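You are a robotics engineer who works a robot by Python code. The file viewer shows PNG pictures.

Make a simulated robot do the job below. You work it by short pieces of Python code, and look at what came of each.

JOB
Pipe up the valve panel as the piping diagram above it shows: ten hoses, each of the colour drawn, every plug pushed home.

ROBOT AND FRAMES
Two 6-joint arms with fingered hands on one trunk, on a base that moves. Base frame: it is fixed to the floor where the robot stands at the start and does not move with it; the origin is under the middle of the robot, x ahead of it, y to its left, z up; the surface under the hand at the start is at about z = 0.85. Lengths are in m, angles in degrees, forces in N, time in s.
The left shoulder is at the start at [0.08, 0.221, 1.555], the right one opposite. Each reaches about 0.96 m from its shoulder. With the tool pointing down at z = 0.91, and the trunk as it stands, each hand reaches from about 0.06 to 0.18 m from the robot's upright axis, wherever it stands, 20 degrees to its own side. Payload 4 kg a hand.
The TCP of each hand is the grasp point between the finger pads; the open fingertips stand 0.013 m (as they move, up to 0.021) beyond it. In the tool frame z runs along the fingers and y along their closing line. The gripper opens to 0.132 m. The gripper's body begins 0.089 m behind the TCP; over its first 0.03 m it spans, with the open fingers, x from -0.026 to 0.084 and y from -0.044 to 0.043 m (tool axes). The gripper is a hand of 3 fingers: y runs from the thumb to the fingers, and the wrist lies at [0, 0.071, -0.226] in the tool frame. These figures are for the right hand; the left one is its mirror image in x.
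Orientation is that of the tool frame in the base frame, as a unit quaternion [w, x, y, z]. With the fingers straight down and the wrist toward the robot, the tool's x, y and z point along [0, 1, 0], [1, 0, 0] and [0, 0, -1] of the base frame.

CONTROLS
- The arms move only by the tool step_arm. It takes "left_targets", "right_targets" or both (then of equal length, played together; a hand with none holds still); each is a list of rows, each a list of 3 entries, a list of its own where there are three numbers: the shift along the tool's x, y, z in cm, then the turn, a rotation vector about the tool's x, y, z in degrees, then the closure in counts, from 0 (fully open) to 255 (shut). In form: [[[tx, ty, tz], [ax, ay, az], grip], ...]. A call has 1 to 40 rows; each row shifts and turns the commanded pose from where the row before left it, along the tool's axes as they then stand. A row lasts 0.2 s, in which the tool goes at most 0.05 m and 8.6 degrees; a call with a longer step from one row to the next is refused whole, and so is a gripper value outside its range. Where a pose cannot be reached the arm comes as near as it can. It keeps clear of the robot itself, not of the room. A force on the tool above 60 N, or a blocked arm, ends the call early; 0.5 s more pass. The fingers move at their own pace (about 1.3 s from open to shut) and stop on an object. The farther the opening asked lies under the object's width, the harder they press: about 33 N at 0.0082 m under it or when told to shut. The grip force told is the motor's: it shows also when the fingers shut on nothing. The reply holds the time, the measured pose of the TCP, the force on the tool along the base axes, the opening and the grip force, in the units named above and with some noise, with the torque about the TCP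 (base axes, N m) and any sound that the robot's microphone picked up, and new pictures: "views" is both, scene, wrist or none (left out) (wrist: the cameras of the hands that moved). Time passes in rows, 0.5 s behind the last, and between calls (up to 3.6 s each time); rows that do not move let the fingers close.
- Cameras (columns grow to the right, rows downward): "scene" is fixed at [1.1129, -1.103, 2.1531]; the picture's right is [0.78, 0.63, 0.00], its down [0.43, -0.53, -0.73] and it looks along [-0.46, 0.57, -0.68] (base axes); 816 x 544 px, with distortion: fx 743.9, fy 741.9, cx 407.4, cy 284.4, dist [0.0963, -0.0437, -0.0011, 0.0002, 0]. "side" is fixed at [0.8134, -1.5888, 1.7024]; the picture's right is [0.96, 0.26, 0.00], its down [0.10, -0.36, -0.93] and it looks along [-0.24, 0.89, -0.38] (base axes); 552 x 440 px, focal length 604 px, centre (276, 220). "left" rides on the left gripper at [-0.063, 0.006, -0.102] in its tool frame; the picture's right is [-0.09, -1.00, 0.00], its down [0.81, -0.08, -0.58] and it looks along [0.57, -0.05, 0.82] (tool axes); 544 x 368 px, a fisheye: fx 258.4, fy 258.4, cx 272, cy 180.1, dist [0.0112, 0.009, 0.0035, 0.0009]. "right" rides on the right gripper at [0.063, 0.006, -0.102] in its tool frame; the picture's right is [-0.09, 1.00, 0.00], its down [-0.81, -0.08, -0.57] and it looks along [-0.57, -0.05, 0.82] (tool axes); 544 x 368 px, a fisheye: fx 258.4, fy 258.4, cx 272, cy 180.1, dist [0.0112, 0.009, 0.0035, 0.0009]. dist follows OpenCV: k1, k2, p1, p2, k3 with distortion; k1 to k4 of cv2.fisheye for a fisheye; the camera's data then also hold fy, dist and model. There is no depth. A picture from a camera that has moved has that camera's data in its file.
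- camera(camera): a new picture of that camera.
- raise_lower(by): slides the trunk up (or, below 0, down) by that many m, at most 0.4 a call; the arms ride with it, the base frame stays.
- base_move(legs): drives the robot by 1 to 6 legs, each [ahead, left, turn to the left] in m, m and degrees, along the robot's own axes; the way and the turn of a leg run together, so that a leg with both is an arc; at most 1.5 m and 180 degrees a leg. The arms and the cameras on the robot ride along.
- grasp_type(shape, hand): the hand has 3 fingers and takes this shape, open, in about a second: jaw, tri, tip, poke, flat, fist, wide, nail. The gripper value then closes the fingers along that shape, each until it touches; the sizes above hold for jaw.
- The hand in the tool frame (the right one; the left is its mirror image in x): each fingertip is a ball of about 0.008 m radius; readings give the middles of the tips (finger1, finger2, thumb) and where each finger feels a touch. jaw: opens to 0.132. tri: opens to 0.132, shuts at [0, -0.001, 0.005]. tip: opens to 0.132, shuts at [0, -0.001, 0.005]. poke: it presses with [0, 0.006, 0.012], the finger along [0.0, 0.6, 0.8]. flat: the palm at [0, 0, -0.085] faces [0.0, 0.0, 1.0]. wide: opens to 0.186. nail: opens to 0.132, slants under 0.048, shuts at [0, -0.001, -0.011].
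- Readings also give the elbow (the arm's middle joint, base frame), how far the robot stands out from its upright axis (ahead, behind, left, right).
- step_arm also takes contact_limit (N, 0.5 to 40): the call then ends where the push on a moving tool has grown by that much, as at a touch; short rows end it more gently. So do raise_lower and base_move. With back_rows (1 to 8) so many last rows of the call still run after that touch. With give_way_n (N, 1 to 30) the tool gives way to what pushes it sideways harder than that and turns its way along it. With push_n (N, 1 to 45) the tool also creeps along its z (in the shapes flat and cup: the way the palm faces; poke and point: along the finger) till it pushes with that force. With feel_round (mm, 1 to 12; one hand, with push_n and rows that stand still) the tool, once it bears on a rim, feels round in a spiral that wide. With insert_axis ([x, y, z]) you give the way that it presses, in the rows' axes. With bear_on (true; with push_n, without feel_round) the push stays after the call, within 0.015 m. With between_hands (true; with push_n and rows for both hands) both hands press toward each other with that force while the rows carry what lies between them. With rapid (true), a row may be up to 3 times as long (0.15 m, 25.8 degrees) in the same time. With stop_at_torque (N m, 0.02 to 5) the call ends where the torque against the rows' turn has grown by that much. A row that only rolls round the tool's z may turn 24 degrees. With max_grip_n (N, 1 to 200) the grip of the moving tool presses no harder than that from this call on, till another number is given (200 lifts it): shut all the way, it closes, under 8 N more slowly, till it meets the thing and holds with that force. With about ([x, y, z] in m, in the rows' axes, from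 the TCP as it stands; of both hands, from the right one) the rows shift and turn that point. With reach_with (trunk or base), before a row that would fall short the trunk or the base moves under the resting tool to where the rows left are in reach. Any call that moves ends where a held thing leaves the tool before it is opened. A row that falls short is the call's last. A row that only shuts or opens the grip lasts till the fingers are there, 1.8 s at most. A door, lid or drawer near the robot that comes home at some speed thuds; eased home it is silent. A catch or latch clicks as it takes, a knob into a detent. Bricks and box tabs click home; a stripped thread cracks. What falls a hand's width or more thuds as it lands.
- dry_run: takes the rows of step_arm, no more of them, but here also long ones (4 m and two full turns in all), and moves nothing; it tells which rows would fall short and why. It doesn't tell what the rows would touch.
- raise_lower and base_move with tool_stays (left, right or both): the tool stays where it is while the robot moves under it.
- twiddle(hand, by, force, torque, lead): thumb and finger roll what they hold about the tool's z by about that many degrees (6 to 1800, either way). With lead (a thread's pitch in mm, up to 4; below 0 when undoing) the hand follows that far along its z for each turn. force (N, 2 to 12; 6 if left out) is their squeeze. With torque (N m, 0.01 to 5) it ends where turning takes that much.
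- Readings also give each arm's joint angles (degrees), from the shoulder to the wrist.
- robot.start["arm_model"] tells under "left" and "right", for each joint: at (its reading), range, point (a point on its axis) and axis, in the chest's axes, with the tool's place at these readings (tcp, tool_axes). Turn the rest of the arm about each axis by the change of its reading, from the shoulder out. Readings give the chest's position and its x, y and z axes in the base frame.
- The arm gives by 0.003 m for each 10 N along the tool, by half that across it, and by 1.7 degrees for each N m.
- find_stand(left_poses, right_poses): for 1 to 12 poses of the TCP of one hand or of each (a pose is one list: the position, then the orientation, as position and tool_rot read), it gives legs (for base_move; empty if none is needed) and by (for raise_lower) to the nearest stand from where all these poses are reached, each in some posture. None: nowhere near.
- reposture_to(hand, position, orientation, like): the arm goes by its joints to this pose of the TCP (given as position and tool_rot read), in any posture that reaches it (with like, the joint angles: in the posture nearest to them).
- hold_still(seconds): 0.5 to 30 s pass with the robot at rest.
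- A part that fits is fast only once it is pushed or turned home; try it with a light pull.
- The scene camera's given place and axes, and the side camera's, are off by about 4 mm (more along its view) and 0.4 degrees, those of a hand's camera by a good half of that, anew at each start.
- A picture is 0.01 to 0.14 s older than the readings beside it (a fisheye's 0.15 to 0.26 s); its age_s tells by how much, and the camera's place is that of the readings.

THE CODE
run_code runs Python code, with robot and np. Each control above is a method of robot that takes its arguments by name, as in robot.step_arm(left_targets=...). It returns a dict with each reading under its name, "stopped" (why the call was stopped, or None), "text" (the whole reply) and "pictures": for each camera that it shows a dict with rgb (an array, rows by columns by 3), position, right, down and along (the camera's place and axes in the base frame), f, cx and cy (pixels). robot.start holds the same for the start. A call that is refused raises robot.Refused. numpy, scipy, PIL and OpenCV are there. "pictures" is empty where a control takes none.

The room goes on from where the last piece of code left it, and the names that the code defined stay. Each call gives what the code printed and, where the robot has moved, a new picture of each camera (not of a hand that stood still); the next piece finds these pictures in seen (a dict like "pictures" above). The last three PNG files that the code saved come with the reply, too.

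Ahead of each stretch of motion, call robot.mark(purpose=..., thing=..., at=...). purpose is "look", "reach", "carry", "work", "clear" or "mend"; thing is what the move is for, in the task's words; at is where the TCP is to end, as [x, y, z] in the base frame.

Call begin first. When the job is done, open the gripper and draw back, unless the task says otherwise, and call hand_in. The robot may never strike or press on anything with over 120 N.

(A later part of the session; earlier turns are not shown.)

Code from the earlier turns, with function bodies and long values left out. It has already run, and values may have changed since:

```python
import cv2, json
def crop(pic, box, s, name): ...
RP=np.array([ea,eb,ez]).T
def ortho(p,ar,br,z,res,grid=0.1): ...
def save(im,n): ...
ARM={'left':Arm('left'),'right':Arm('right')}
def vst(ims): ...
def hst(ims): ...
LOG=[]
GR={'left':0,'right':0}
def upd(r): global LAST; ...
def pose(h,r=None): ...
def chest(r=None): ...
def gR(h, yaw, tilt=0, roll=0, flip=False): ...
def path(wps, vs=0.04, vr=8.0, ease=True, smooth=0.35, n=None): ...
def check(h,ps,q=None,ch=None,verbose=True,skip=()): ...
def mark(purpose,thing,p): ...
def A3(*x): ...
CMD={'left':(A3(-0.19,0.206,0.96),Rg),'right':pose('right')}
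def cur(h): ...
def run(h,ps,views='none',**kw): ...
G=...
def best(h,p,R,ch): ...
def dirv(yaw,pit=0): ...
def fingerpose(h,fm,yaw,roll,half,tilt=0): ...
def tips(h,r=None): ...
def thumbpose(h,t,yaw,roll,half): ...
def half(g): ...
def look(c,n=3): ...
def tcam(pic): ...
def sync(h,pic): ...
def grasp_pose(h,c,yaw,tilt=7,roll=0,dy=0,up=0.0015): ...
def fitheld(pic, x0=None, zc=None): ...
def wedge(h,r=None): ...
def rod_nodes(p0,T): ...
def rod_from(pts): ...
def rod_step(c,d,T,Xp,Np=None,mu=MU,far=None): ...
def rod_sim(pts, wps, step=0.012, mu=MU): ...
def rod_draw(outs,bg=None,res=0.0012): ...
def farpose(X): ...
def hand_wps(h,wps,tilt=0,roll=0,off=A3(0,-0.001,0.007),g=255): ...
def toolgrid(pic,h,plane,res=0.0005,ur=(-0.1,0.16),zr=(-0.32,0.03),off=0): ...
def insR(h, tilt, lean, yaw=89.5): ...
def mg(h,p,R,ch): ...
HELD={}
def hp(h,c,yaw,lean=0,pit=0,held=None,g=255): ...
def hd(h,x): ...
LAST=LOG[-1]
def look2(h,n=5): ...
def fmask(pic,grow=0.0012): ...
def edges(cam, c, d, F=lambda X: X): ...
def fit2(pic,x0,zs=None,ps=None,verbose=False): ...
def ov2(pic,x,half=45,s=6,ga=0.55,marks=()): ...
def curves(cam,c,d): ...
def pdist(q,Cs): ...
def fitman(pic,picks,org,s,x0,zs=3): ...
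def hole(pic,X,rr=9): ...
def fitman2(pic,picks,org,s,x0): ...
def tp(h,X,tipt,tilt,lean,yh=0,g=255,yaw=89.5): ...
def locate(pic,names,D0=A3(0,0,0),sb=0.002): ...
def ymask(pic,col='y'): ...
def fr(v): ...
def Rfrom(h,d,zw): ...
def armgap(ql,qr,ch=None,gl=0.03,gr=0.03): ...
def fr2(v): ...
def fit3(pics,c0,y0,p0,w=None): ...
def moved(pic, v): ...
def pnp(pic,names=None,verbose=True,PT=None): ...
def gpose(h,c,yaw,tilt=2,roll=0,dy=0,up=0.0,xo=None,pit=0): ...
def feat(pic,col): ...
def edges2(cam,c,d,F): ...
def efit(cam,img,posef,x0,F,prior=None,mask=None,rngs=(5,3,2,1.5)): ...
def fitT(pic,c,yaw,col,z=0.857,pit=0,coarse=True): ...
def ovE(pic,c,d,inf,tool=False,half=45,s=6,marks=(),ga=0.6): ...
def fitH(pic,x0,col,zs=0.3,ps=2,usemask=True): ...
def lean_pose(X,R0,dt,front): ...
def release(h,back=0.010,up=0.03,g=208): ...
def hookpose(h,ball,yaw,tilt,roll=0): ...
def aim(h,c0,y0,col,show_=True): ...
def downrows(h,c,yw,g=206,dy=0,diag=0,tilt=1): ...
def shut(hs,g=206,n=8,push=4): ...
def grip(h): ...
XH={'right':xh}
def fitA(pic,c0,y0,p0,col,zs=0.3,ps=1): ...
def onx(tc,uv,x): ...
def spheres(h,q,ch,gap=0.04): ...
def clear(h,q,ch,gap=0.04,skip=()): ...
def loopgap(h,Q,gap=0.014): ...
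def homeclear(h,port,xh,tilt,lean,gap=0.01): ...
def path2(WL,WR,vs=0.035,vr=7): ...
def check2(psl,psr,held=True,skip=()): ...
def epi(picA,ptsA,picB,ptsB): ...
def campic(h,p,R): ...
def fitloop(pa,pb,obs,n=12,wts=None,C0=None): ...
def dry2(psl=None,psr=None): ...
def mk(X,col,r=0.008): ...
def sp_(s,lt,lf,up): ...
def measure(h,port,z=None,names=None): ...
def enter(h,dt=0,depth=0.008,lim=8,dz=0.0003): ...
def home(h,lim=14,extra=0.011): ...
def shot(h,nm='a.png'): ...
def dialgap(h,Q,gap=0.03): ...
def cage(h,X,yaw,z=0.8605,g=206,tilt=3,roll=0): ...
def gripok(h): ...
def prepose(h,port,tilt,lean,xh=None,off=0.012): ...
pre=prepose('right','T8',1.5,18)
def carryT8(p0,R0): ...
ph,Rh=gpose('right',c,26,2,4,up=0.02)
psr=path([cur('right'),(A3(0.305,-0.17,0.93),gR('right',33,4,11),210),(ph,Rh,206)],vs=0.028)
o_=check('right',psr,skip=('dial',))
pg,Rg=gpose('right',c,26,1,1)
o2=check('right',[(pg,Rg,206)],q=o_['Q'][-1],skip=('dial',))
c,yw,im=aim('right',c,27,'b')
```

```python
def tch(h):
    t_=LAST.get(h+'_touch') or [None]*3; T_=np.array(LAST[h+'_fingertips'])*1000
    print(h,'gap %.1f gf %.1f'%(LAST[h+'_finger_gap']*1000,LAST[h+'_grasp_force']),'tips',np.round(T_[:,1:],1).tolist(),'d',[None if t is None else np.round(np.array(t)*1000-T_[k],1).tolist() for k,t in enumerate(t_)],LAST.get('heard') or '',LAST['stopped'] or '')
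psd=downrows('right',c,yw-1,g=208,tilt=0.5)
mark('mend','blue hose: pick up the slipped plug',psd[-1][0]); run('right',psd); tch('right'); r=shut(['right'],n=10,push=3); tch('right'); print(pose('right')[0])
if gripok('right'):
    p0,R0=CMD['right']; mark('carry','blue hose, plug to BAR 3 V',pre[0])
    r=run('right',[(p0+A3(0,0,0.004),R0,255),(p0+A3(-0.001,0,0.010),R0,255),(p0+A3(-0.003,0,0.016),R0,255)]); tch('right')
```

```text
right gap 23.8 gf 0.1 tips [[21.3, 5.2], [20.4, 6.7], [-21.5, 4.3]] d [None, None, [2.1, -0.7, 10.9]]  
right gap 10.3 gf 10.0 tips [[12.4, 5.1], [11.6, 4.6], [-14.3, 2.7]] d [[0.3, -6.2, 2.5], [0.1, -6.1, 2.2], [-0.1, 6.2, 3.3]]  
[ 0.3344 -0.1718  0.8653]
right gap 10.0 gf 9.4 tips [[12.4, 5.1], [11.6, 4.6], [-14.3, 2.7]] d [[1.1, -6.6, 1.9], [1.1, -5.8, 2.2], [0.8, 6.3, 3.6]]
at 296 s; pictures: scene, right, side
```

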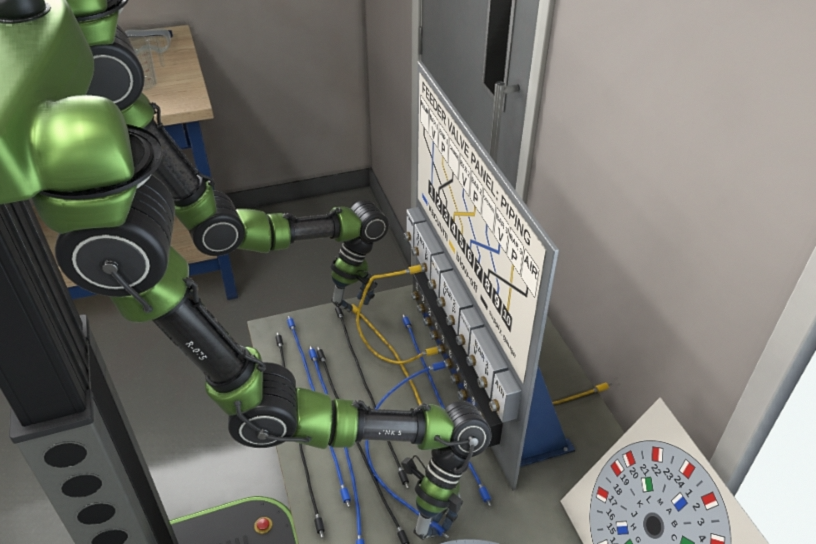

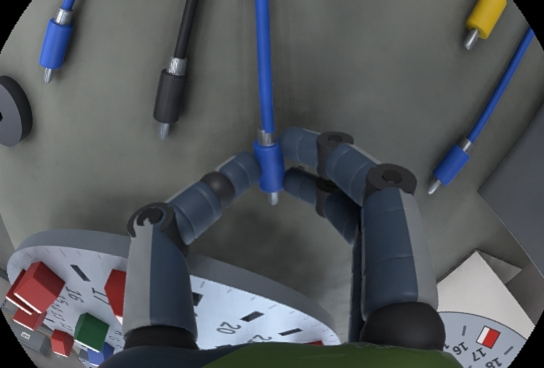

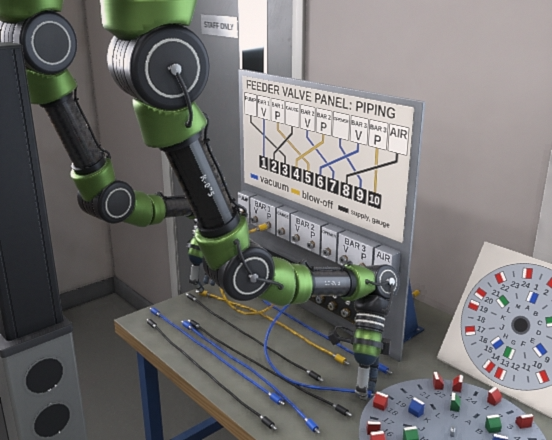

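```python
P=look2('right',7); sync('right',P)
for z_ in(5,6.5,8):
    xh,inf=fitH(P,[-2,-1,z_,0,0],'b',ps=1.5); print(np.round(xh,1),inf['bloom'],inf['rms'])
xh,inf=fitH(P,[-2,-1,6.5,0,0],'b',ps=1.5); XH['right']=xh; HELD['right']=hd('right',xh)
save(ovE(P,*hd('right',xh),None,True,half=55,s=8,ga=0.6),'a.png')
```

```text
[ 0.  -1.5  5.  -0.2  1.3] -0.13 0.27
[-0.9 -1.6  6.4 -0.2  1. ] 0.09 0.28
[-1.9 -1.8  7.9 -0.2  0.6] 0.3 0.3
at 296 s; pictures: a.png
```

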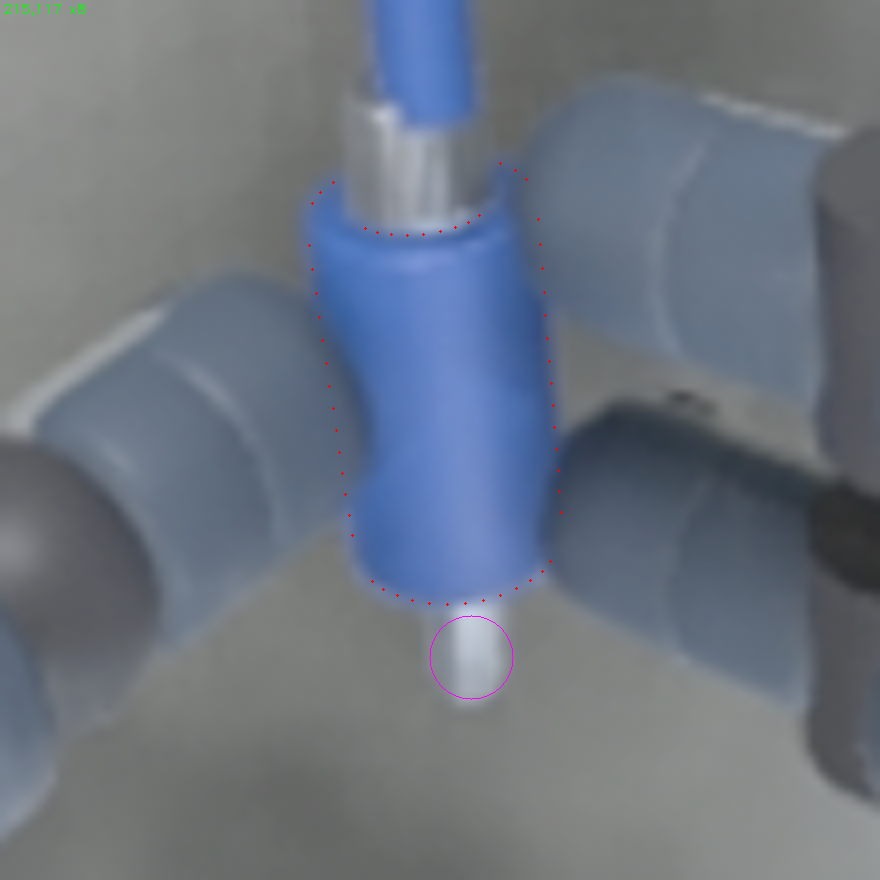

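```python
def shut(hs,n=10,push=7,wait=3):
    kw={h+'_targets':[[[0,0,0],[0,0,0],GR[h]]]*wait+[[[0,0,0],[0,0,0],255]] for h in hs}
    r=upd(robot.step_arm(push_n=push,max_grip_n=n,**kw))
    for h in hs: GR[h]=255; CMD[h]=pose(h)
    return r
pg,Rg=gpose('right',c,yw-1,0.5,-0.5,up=0.0035)
mark('mend','blue hose: grip the plug deeper',pg)
run('right',path([cur('right'),(pg,Rg,255)],vs=0.006,ease=False)+[(pg,Rg,212)]); tch('right')
r=shut(['right'],n=10,push=7); tch('right'); print(pose('right')[0],r['right_contact_force'])
if gripok('right'):
    p0,R0=CMD['right']; mark('carry','blue hose, plug to BAR 3 V',pre[0])
    r=run('right',[(p0+A3(0,0,0.004),R0,255),(p0+A3(-0.001,0,0.010),R0,255),(p0+A3(-0.003,0,0.016),R0,255)]); tch('right')
```

```text
right gap 21.9 gf 0.0 tips [[18.8, 4.8], [19.3, 4.9], [-20.6, 4.1]] d [None, None, None]  
right gap 10.0 gf 8.5 tips [[13.1, 4.0], [13.4, 5.7], [-16.1, 5.1]] d [[1.0, -5.7, 5.7], [1.6, -4.7, 5.5], [2.8, 1.4, 7.5]]  
[ 0.337  -0.1735  0.8654] [0.2, -1.9, 8.1]
right gap 13.3 gf 9.5 tips [[12.5, 4.6], [13.1, 3.7], [-14.5, 2.6]] d [[-1.4, -5.3, 0.9], [-0.9, -6.5, 2.3], [-0.2, 6.4, 2.5]]
at 301 s; pictures: scene, right, side
```

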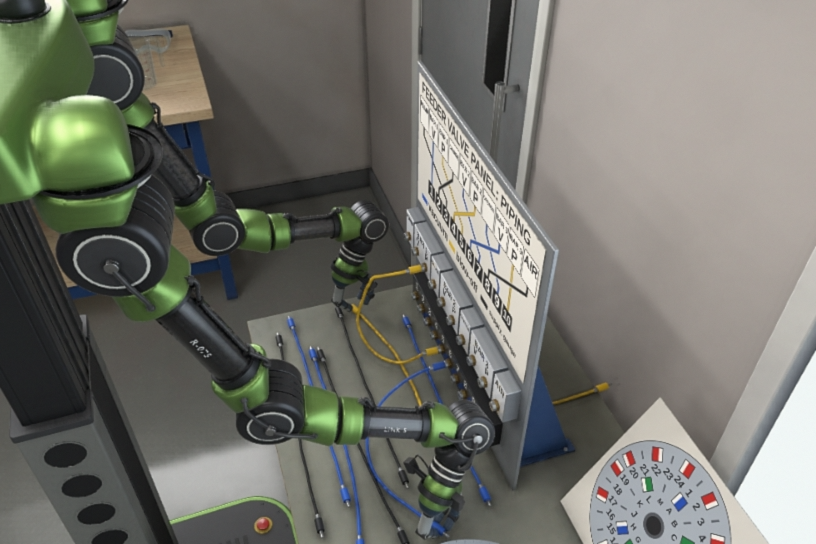

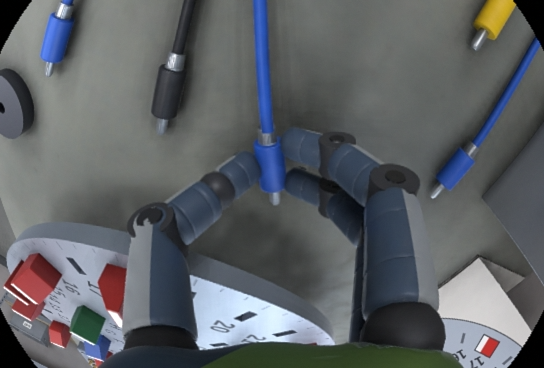

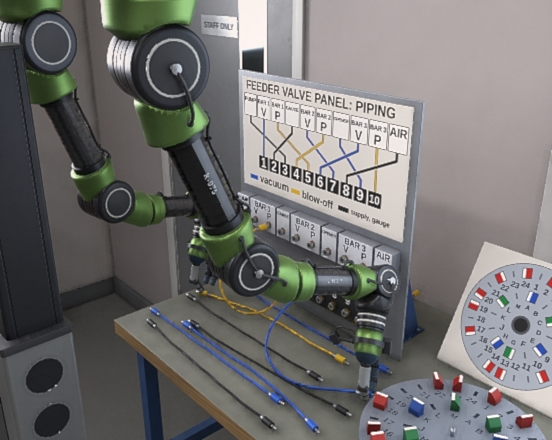

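```python
P=look2('right',7); sync('right',P)
for z_ in(5,6.5,8):
    xh,inf=fitH(P,[-2,-1,z_,0,0],'b',ps=1.5); print(np.round(xh,1),inf['bloom'],inf['rms'])
xh,inf=fitH(P,[-2,-1,6.5,0,0],'b',ps=1.5); XH['right']=xh; HELD['right']=hd('right',xh)
save(ovE(P,*hd('right',xh),None,True,half=55,s=8,ga=0.6),'a.png')
```

```text
[ 0.1 -1.1  5.   0.6  1.4] 0.06 0.28
[-0.8 -1.2  6.4  0.7  1. ] 0.28 0.3
[-1.8 -1.3  7.9  0.7  0.6] 0.49 0.33
at 301 s; pictures: a.png
```

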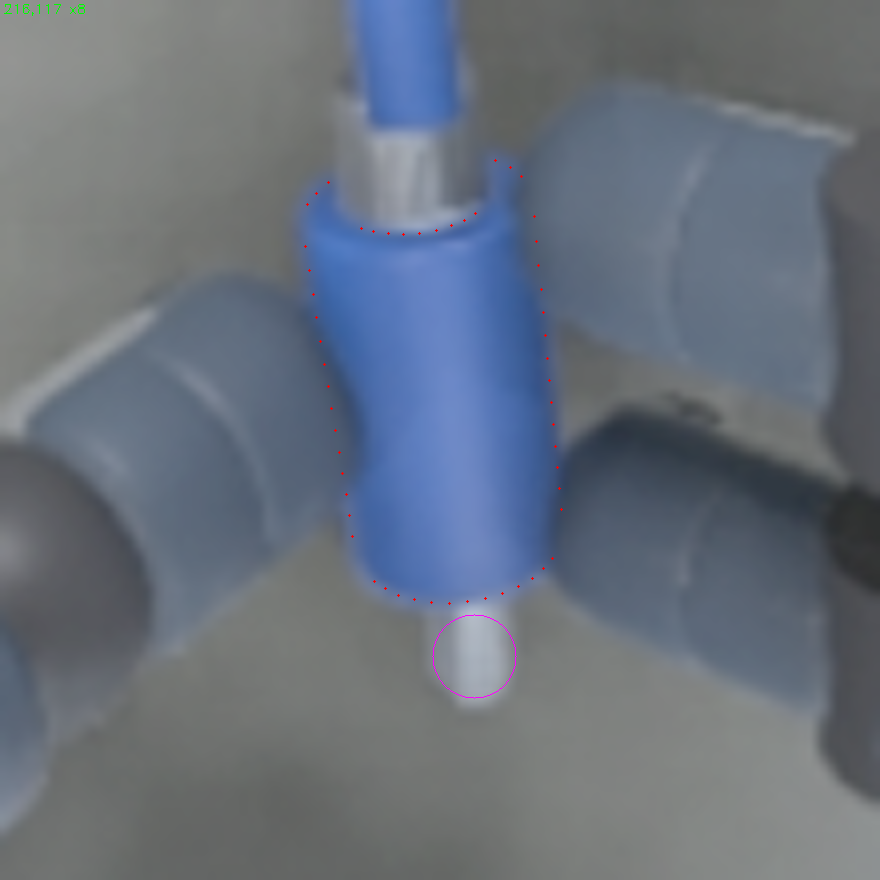

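```python
def cz(h):
    t_=LAST.get(h+'_touch')
    if not t_ or any(t is None for t in t_): return 99
    return (t_[0][2]+t_[1][2]+2*t_[2][2])/4*1000
XH['right']=A3(-1.5,-1.2,7.4,0.7,0.8); HELD['right']=hd('right',XH['right'])
pre=prepose('right','T8',1.5,10)
p0,R0,_=cur('right')
ps_=path([cur('right'),(A3(0.29,-0.165,0.94),insR('right',8,8,48),255),(A3(0.20,-0.14,1.035),insR('right',9,11,76),255),(pre[0]+A3(0.008,-0.016,-0.003),insR('right',4,10),255),pre],vs=0.018,vr=4.5)
o_=check('right',ps_,skip=('dial',)); print(np.round(o_['m']),len(ps_))
if dry2(None,ps_) and o_['margin']>1.5:
    z0=cz('right'); print(z0); n_=len(ps_)
    for seg in(ps_[:n_//3+1],ps_[n_//3+1:2*n_//3],ps_[2*n_//3:]):
        r=run('right',seg); print(pose('right')[0],round(cz('right'),1)); tch('right')
        if r['stopped'] or cz('right')>z0+1.6: break
```

```text
right n 20 ikerr 0.0000 margin 2.0@19 [ -13.   17.   93.  -32. -113.  -87.] maxstep 7 clear 0.020 tip-T8@19 end [ -13.   17.   93.  -32. -113.  -87.]
[10.  9. 10. 10. 11. 11. 10. 10. 10.  9.  9.  8.  8.  7.  6.  5.  4.  3.  2.  2.] 20
dry: every row is in reach
5.425
[ 0.274  -0.1615  0.9572] 6.4
right gap 13.1 gf 10.1 tips [[11.8, 3.9], [12.7, 5.0], [-14.5, 2.6]] d [[-1.6, -4.7, 3.1], [-1.1, -6.2, 0.8], [-0.4, 7.7, 3.8]]  
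[ 0.2032 -0.1418  1.0331] 5.8
right gap 12.3 gf 10.0 tips [[11.8, 3.9], [12.6, 4.2], [-12.3, 3.1]] d [[-1.5, -6.0, 2.4], [0.4, -5.8, 2.1], [-0.7, 5.1, 2.2]]  
[ 0.1896 -0.1336  1.0453] 99
right gap 0.1 gf 5.5 tips [[6.7, 4.3], [5.6, 6.1], [-6.4, 4.0]] d [None, None, None] thud stopped in row 3 (right hand): the held thing left the tool; the commanded pose is now the measured one
at 307 s; pictures: scene, right, side
```

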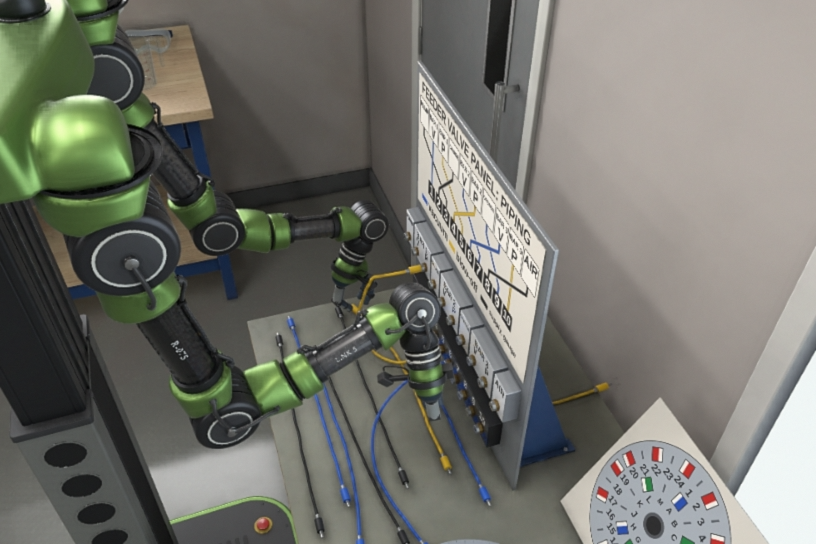

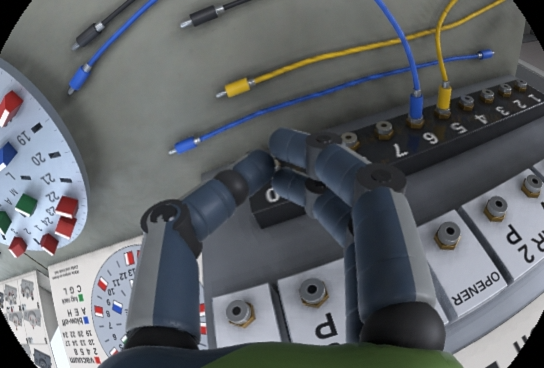

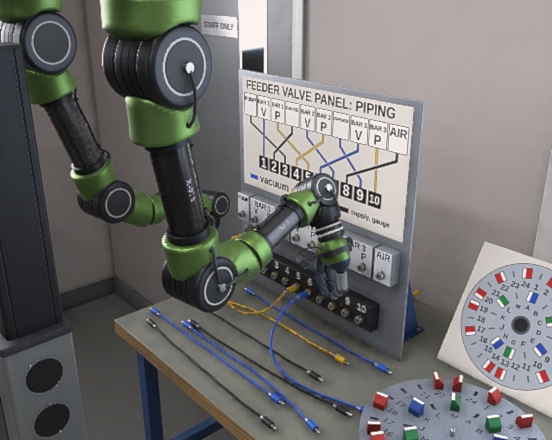

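```python
Rr=look2('right'); sync('right',Rr); S1=look('scene',3); D1=look('side',3)
save(vst([G(ortho(Rr,(0.0,0.5),(-0.33,-0.02),0.857,0.0005,0.05),0.7),G(ortho(S1,(-0.36,0.42),(-0.42,0.0),0.855,0.0007),0.8)]),'a.png')
crop(G(Rr['rgb']),(20,0,220,140),6,'b.png'); crop(D1,(250,300,450,440),6,'c.png')
for h in('left','right'):
    for nm,ids in(('hold',[87,88,89,90,91,92,93,94] if h=='left' else [94,95,96,97,len(LOG)-3,len(LOG)-2]),('free',list(range(99,len(LOG))) if h=='left' else [88,89,90,91,98,99,100,101,104,105])):
        F_=np.array([np.array(LOG[i][h+'_contact_force'])@RP for i in ids]); M_=np.array([np.array(LOG[i][h+'_moment'])@RP for i in ids]); print(h,nm,F_.mean(0).round(2),M_.mean(0).round(3),len(ids))
```

```text
left hold [ 0.03  0.17 -0.16] [ 0.006 -0.005 -0.001] 8
left free [ 0.1  -0.06  0.14] [-0.    -0.005 -0.006] 16
right hold [-0.13  0.23 -0.33] [-0.001 -0.011 -0.007] 6
right free [ 0.13 -0.07  0.33] [0.013 0.002 0.004] 10
at 307 s; pictures: a.png, b.png, c.png
```

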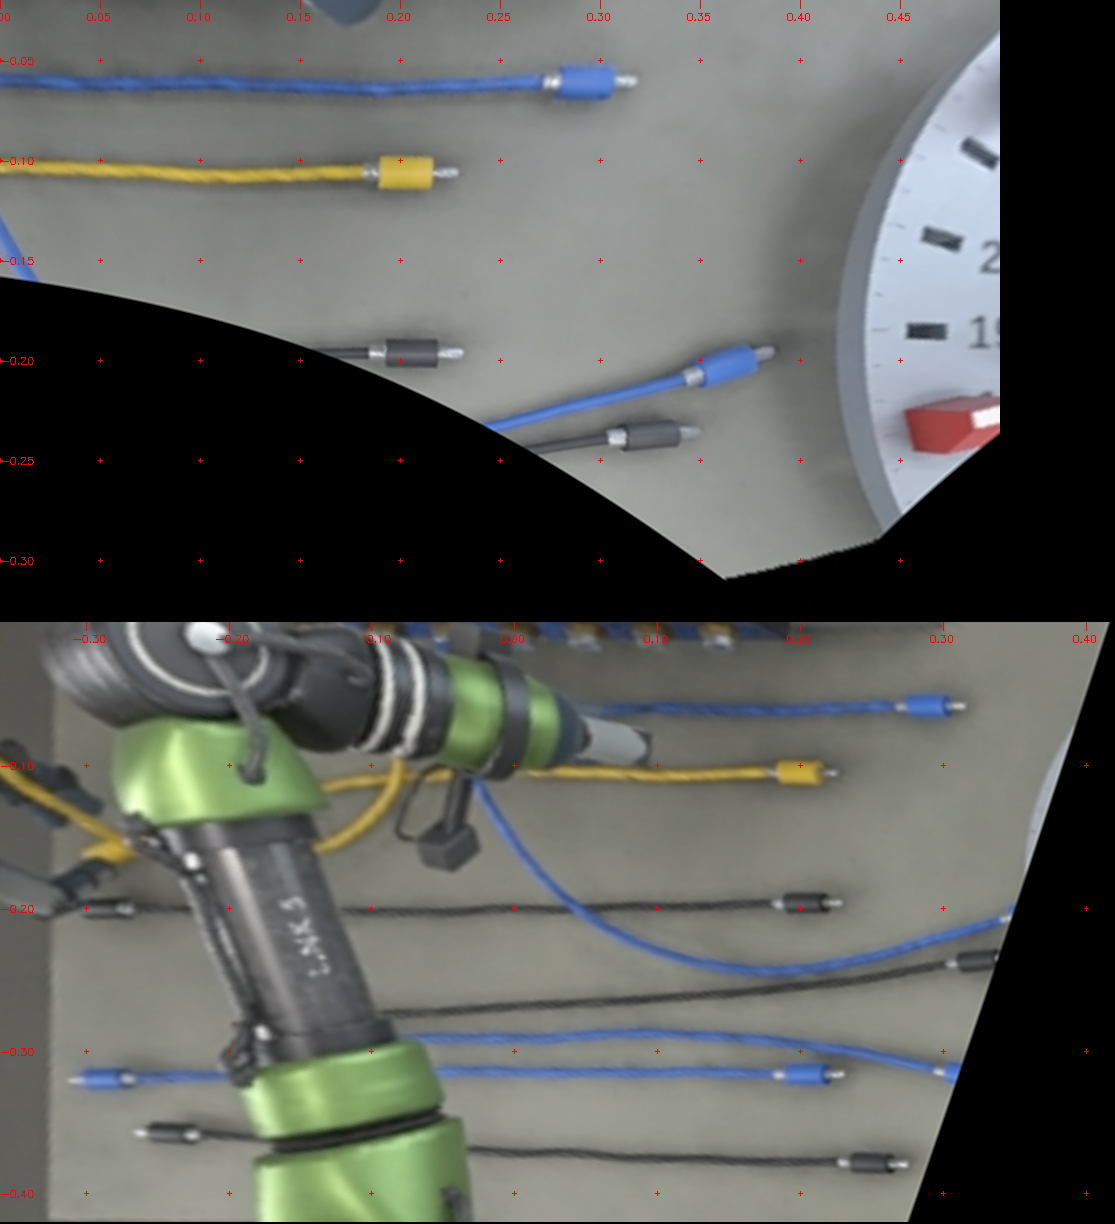

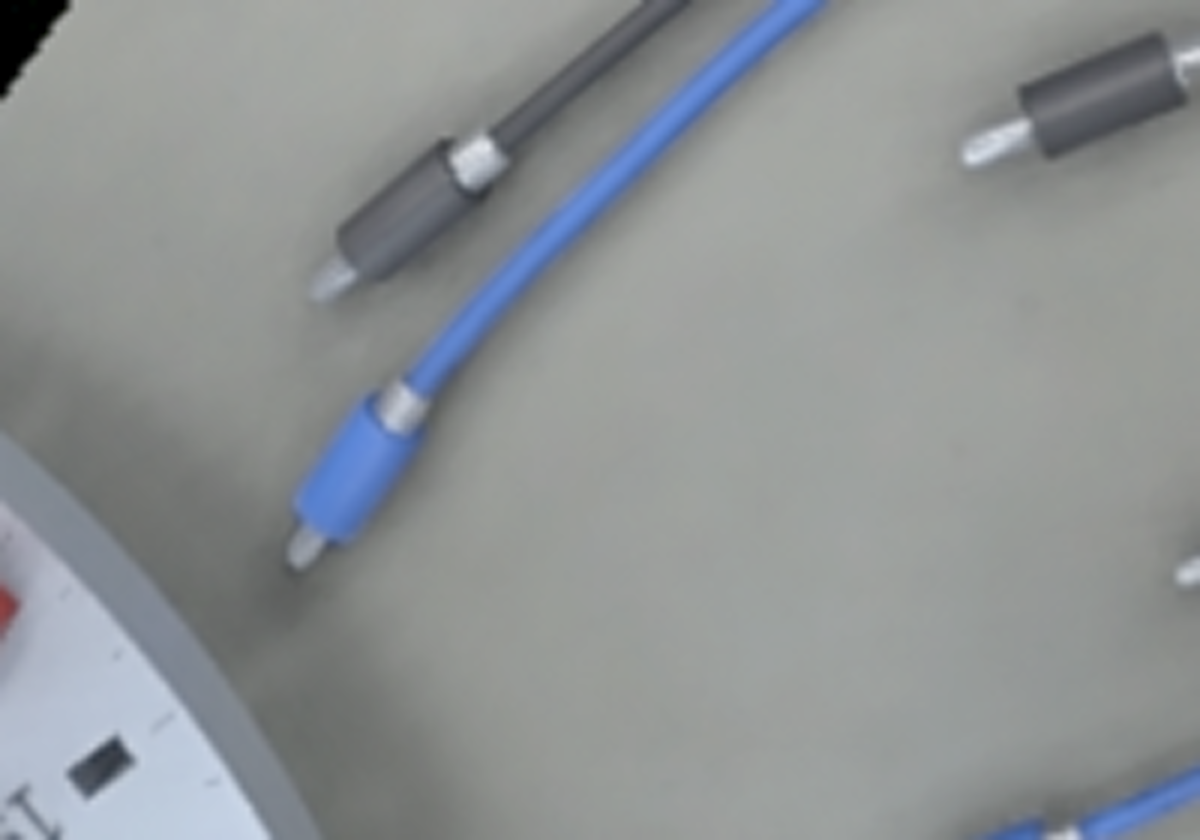

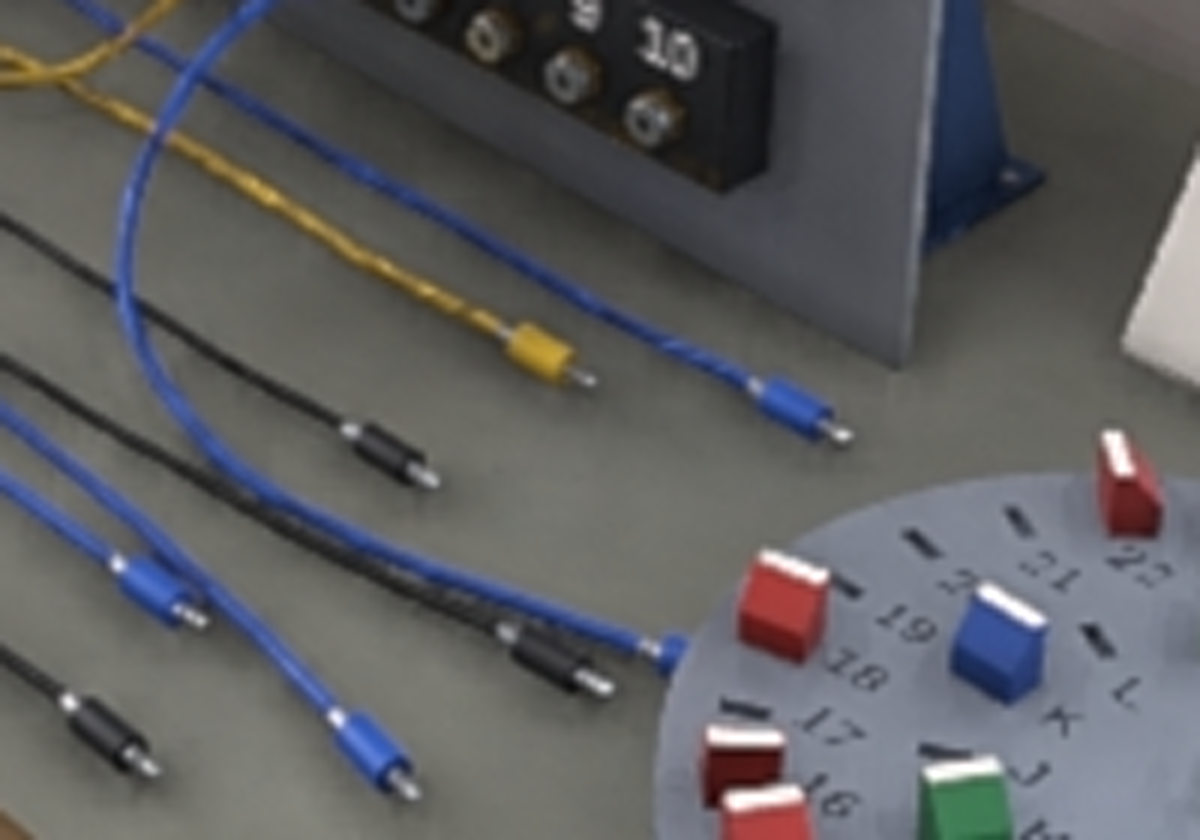

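```python
c,yw,im=aim('right',(0.363,-0.203),19,'b')
for dyw in(0,-5,-10):
    for tl in(1,3):
        p_,R_=gpose('right',c,yw+dyw,tl,0,xo=0.002); q_=best('right',p_,R_,chest())
        print(dyw,tl,int(ARM['right'].margin(q_)),clear('right',q_,chest(),0.022,skip=('dial',)),dialgap('right',[q_],0.022))
ph,Rh=gpose('right',c,yw-6,4,3,up=0.018,xo=0.014)
psr=path([cur('right'),(A3(0.30,-0.19,0.94),gR('right',30,5,11),210),(ph,Rh,208)],vs=0.03)
o_=check('right',psr,skip=('dial',)); print(dialgap('right',o_['Q'],0.026),np.round(o_['m']))
if dry2(None,psr) and o_['margin']>1.5 and dialgap('right',o_['Q'],0.026)[0]>0.012:
    mark('mend','blue hose: pick up the slipped plug',c); r=run('right',psr)
```

```text
right plug [ 0.3613 -0.203   0.857 ] 17.5 bloom 0.31 rms 0.16 tool [  54.  -213.   142.5]
0 1 9 (0.0587, 'wrist', 'T10') (0.009, 'tip', 0)
0 3 9 (0.057, 'wrist', 'T10') (0.009, 'tip', 0)
-5 1 8 (0.0588, 'wrist', 'topblk') (0.007, 'tip', 0)
-5 3 8 (0.0571, 'wrist', 'T10') (0.007, 'tip', 0)
-10 1 7 (0.0595, 'wrist', 'topblk') (0.005, 'finger', 0)
-10 3 7 (0.0573, 'wrist', 'topblk') (0.005, 'tip', 0)
right n 11 ikerr 0.0000 margin 4.7@5 [   5.    0.   93.  -25. -110.  -47.] maxstep 7 clear 0.066 wrist-T10@10 end [  15.    9.   69.  -19. -109.  -26.]
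(0.019, 'tip', 10) [7. 6. 6. 5. 5. 5. 5. 5. 5. 6. 6.]
dry: every row is in reach
at 309 s; pictures: scene, right, side
```

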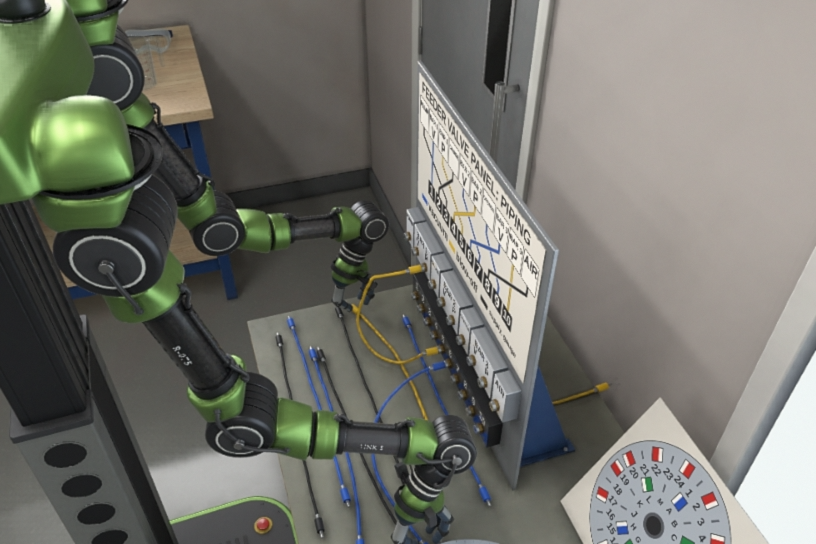

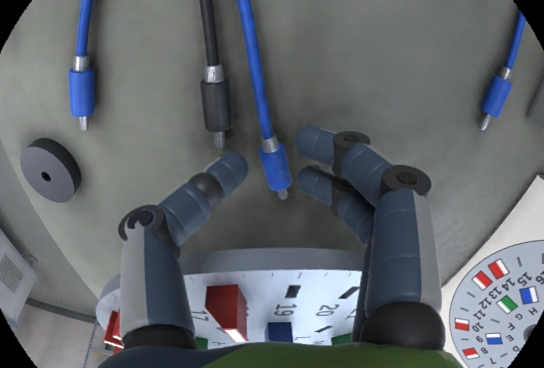

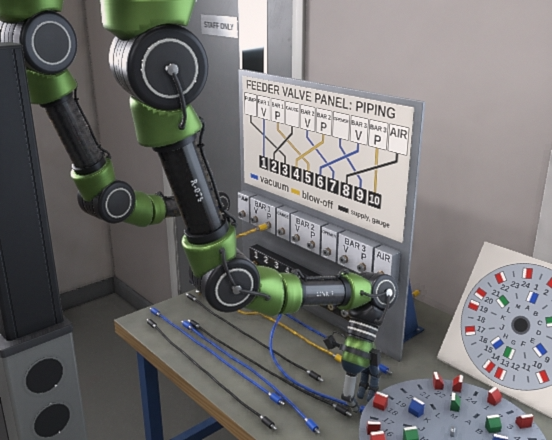

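```python
c,yw,im=aim('right',c,yw,'b'); save(im,'a.png'); print(tips('right'))
for dyw in(0,-4,-8):
    for tl in(1,3):
        p_,R_=gpose('right',c,yw+dyw,tl,0,xo=0.002); q_=best('right',p_,R_,chest())
        print(dyw,tl,int(ARM['right'].margin(q_)),clear('right',q_,chest(),0.022,skip=('dial',)),dialgap('right',[q_],0.022))
```

```text
right plug [ 0.3606 -0.2017  0.857 ] 18.4 bloom 0.19 rms 0.31 tool [-13.3   0.4  23.7]
[[ 0.3328 -0.1873  0.8763]
 [ 0.3562 -0.1827  0.8759]
 [ 0.3526 -0.2248  0.8751]]
0 1 9 (0.0571, 'wrist', 'T10') (0.009, 'finger', 0)
0 3 10 (0.0556, 'wrist', 'T10') (0.01, 'finger', 0)
-4 1 8 (0.0573, 'wrist', 'topblk') (0.008, 'tip', 0)
-4 3 8 (0.0555, 'wrist', 'T10') (0.008, 'tip', 0)
-8 1 7 (0.0575, 'wrist', 'topblk') (0.007, 'tip', 0)
-8 3 8 (0.056, 'wrist', 'T10') (0.007, 'tip', 0)
at 309 s; pictures: a.png
```

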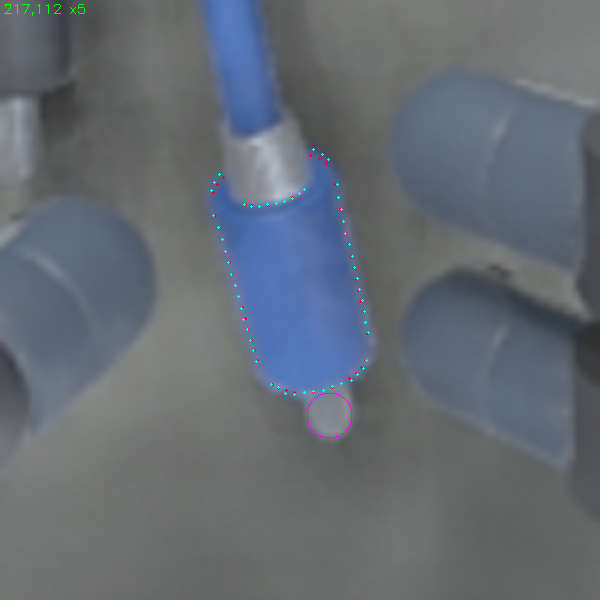

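```python
XO=0.0012
pg,Rg=gpose('right',c,yw,1.5,0,up=0.0035); pa=pg+A3(-0.002,0,0.007)
psd=path([cur('right'),(pa,Rg,210)],vs=0.008,ease=False)+path([(pa,Rg,210),(pg,Rg,210)],vs=0.004,ease=False)
o_=check('right',psd,skip=('dial',)); print(dialgap('right',o_['Q'],0.024))
mark('mend','blue hose: pick up the slipped plug',pg); run('right',psd); tch('right')
r=shut(['right'],n=200,push=5,wait=2); tch('right'); print(pose('right')[0],r['right_contact_force'])
if gripok('right'):
    p0,R0=CMD['right']; mark('carry','blue hose, plug to BAR 3 V',pre[0])
    r=run('right',[(p0+A3(-0.001,0,0.004),R0,255),(p0+A3(-0.005,0,0.011),R0,255),(p0+A3(-0.012,0.001,0.019),R0,255)]); tch('right'); print(cz('right'))
```

```text
right n 4 ikerr 0.0000 margin 6.6@0 [  16.   10.   66.  -21. -108.  -30.] maxstep 4 clear 0.057 wrist-T10@1 end [  16.   13.   60.  -23. -106.  -33.]
(0.008, 'finger', 3)
right gap 23.4 gf 0.0 tips [[20.0, 4.2], [19.7, 6.2], [-20.8, 4.2]] d [None, None, None]  
right gap 7.4 gf 22.8 tips [[12.4, 5.9], [10.6, 6.1], [-17.1, 4.9]] d [[3.2, -3.4, 5.8], [0.7, -6.8, 0.9], [3.6, 0.6, 9.0]]  
[ 0.3608 -0.2012  0.8646] [-0.7, -0.7, 8.1]
right gap 11.9 gf 32.6 tips [[10.9, 5.1], [10.1, 4.6], [-12.9, 2.1]] d [[0.0, -4.7, 0.6], [0.3, -3.9, 2.2], [-0.8, 5.4, 2.4]]  
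5.375
at 313 s; pictures: scene, right, side
```

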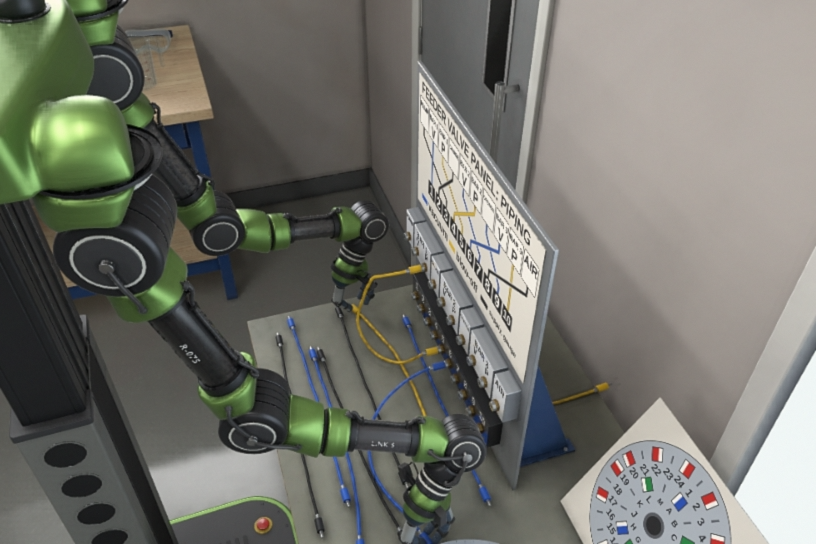

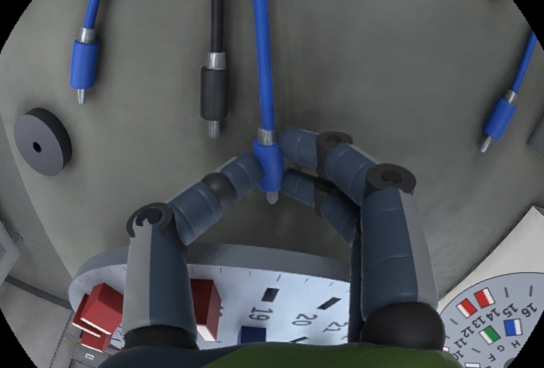

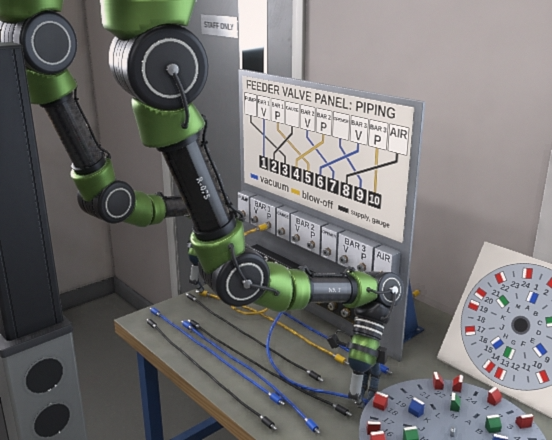

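```python
P=look2('right',7); sync('right',P)
for z_ in(5,6.5,8):
    xh,inf=fitH(P,[-2,-1,z_,0,0],'b',ps=1.5); print(np.round(xh,1),inf['bloom'],inf['rms'])
xh,inf=fitH(P,[-2,-1,6.5,0,0],'b',ps=1.5); XH['right']=xh; HELD['right']=hd('right',xh)
save(ovE(P,*hd('right',xh),None,True,half=55,s=8,ga=0.6),'a.png')
```

```text
[ 0.6 -1.6  5.  -1.2  2.9] 0.11 0.23
[-0.4 -1.7  6.5 -1.2  2.7] 0.34 0.25
[-1.3 -1.9  7.9 -1.2  2.3] 0.55 0.28
at 313 s; pictures: a.png
```

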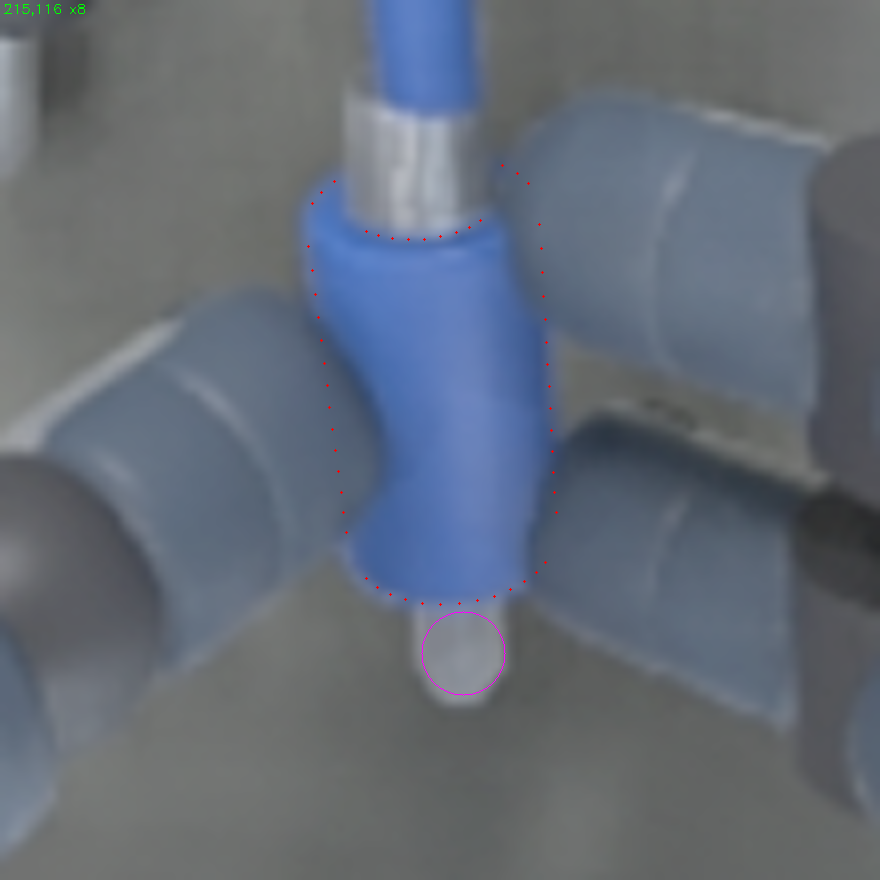

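```python
XH['right']=A3(-0.7,-1.8,7.0,-1.2,2.0); HELD['right']=hd('right',XH['right'])
pre=prepose('right','T8',1.5,13)
ps_=path([cur('right'),(A3(0.29,-0.185,0.94),insR('right',8,8,42),255),(A3(0.20,-0.145,1.035),insR('right',9,12,75),255),(pre[0]+A3(0.008,-0.016,-0.003),insR('right',4,13),255),pre],vs=0.022,vr=5.5)
o_=check('right',ps_,skip=('dial',)); print(np.round(o_['m']),len(ps_),dialgap('right',o_['Q'],0.012))
if dry2(None,ps_) and o_['margin']>1.5:
    r=run('right',ps_); print(pose('right')[0],round(cz('right'),1)); tch('right')
```

```text
right n 18 ikerr 0.0000 margin 3.9@17 [ -11.   17.   93.  -29. -111.  -89.] maxstep 6 clear 0.020 tip-T8@17 end [ -11.   17.   93.  -29. -111.  -89.]
[6. 6. 6. 7. 8. 8. 8. 8. 8. 8. 8. 8. 7. 6. 5. 4. 4. 4.] 18 (0.023, 'finger', 0)
dry: every row is in reach
[ 0.1367 -0.084   1.085 ] 5.8
right gap 11.8 gf 32.7 tips [[9.5, 4.3], [10.1, 4.6], [-12.9, 2.1]] d [[0.1, -4.2, 1.8], [0.9, -5.3, 2.3], [0.1, 4.9, 3.0]]
at 318 s; pictures: scene, right, side
```

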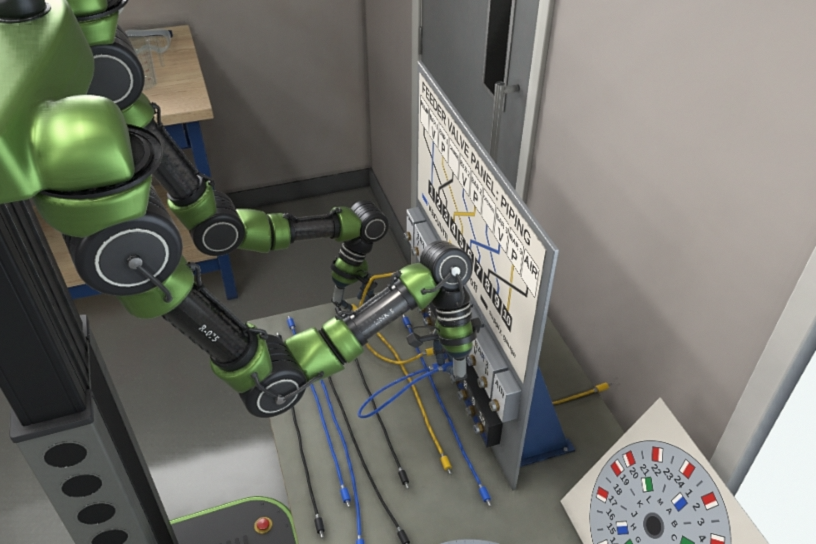

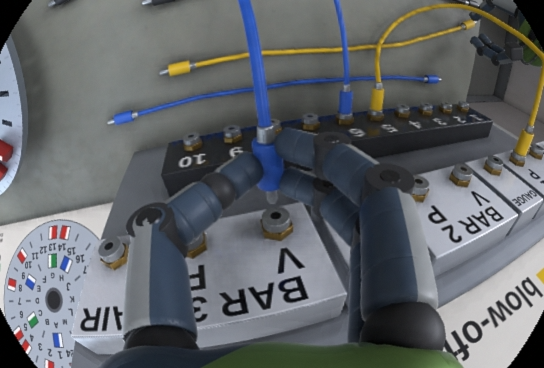

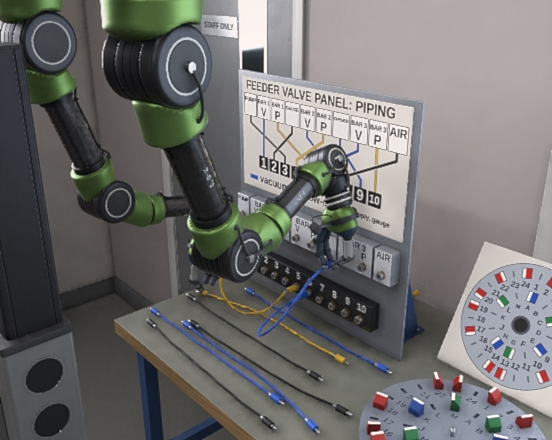

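```python
if gripok('right') and pose('right')[0][2]>1.0: e=measure('right','T8',z=7.0)
```

```text
pnp [-1.   0.3  0.8] [-0.29 -0.13  0.01] sd [0.4 0.4 0.3] {'B8': (-0.1, -0.2), 'B9': (0.1, -0.0), 'T4': (-0.1, -0.0), 'T5': (0.0, 0.1), 'T6': (0.1, 0.0), 'T8': (-0.0, -0.0), 'T10': (0.0, 0.1)}
held [ -2.3  -3.7   7.  -16.1   3.6] bloom -3.02 rms 0.89 hole [-0.  0.  0.] tip-hole [  9.5 -13.7   0.8] yaw 75.7 pitch -5.6 tilt 1.5
at 322 s; pictures: a.png
```

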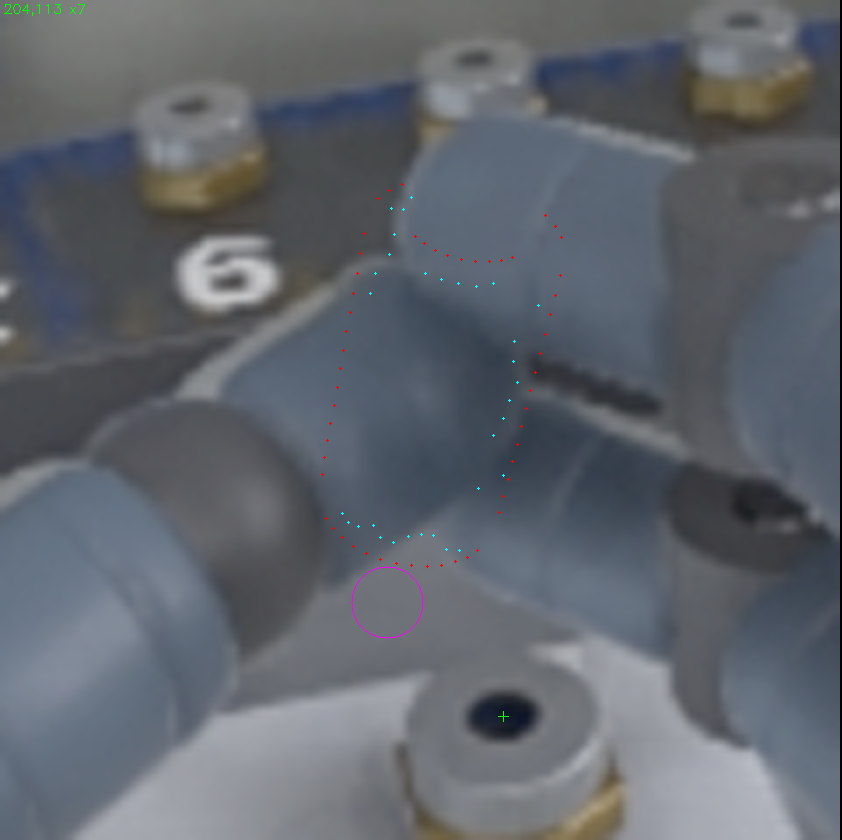

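```python
print(seen.keys(),seen['right'].get('age_s'))
a_=cv2.resize(G(seen['right']['rgb'],0.7)[105:225,215:325],None,fx=7,fy=7,interpolation=cv2.INTER_CUBIC)
b_=cv2.resize(G(P['rgb'],0.7)[105:225,215:325],None,fx=7,fy=7,interpolation=cv2.INTER_CUBIC)
save(hst([b_,a_]),'a.png')
Rr=look2('right'); S1=look('scene',3); D1=look('side',3)
save(hst([cv2.resize(seen['scene']['rgb'][290:470,320:520],None,fx=4,fy=4,interpolation=cv2.INTER_CUBIC),cv2.resize(seen['side']['rgb'][200:380,180:400],None,fx=4,fy=4,interpolation=cv2.INTER_CUBIC)]),'b.png')
save(vst([G(ortho(S1,(-0.36,0.42),(-0.42,0.0),0.855,0.0007),0.8),hst([cv2.resize(G(Rr['rgb']),None,fx=1.2,fy=1.2),cv2.resize(D1['rgb'][220:440,150:450],None,fx=2,fy=2)])]),'c.png')
r=robot.camera(camera='side'); print(r['text'])
```

```text
dict_keys(['scene', 'right', 'left', 'side']) 0.192
taken
at 322 s; pictures: a.png, b.png, c.png
```

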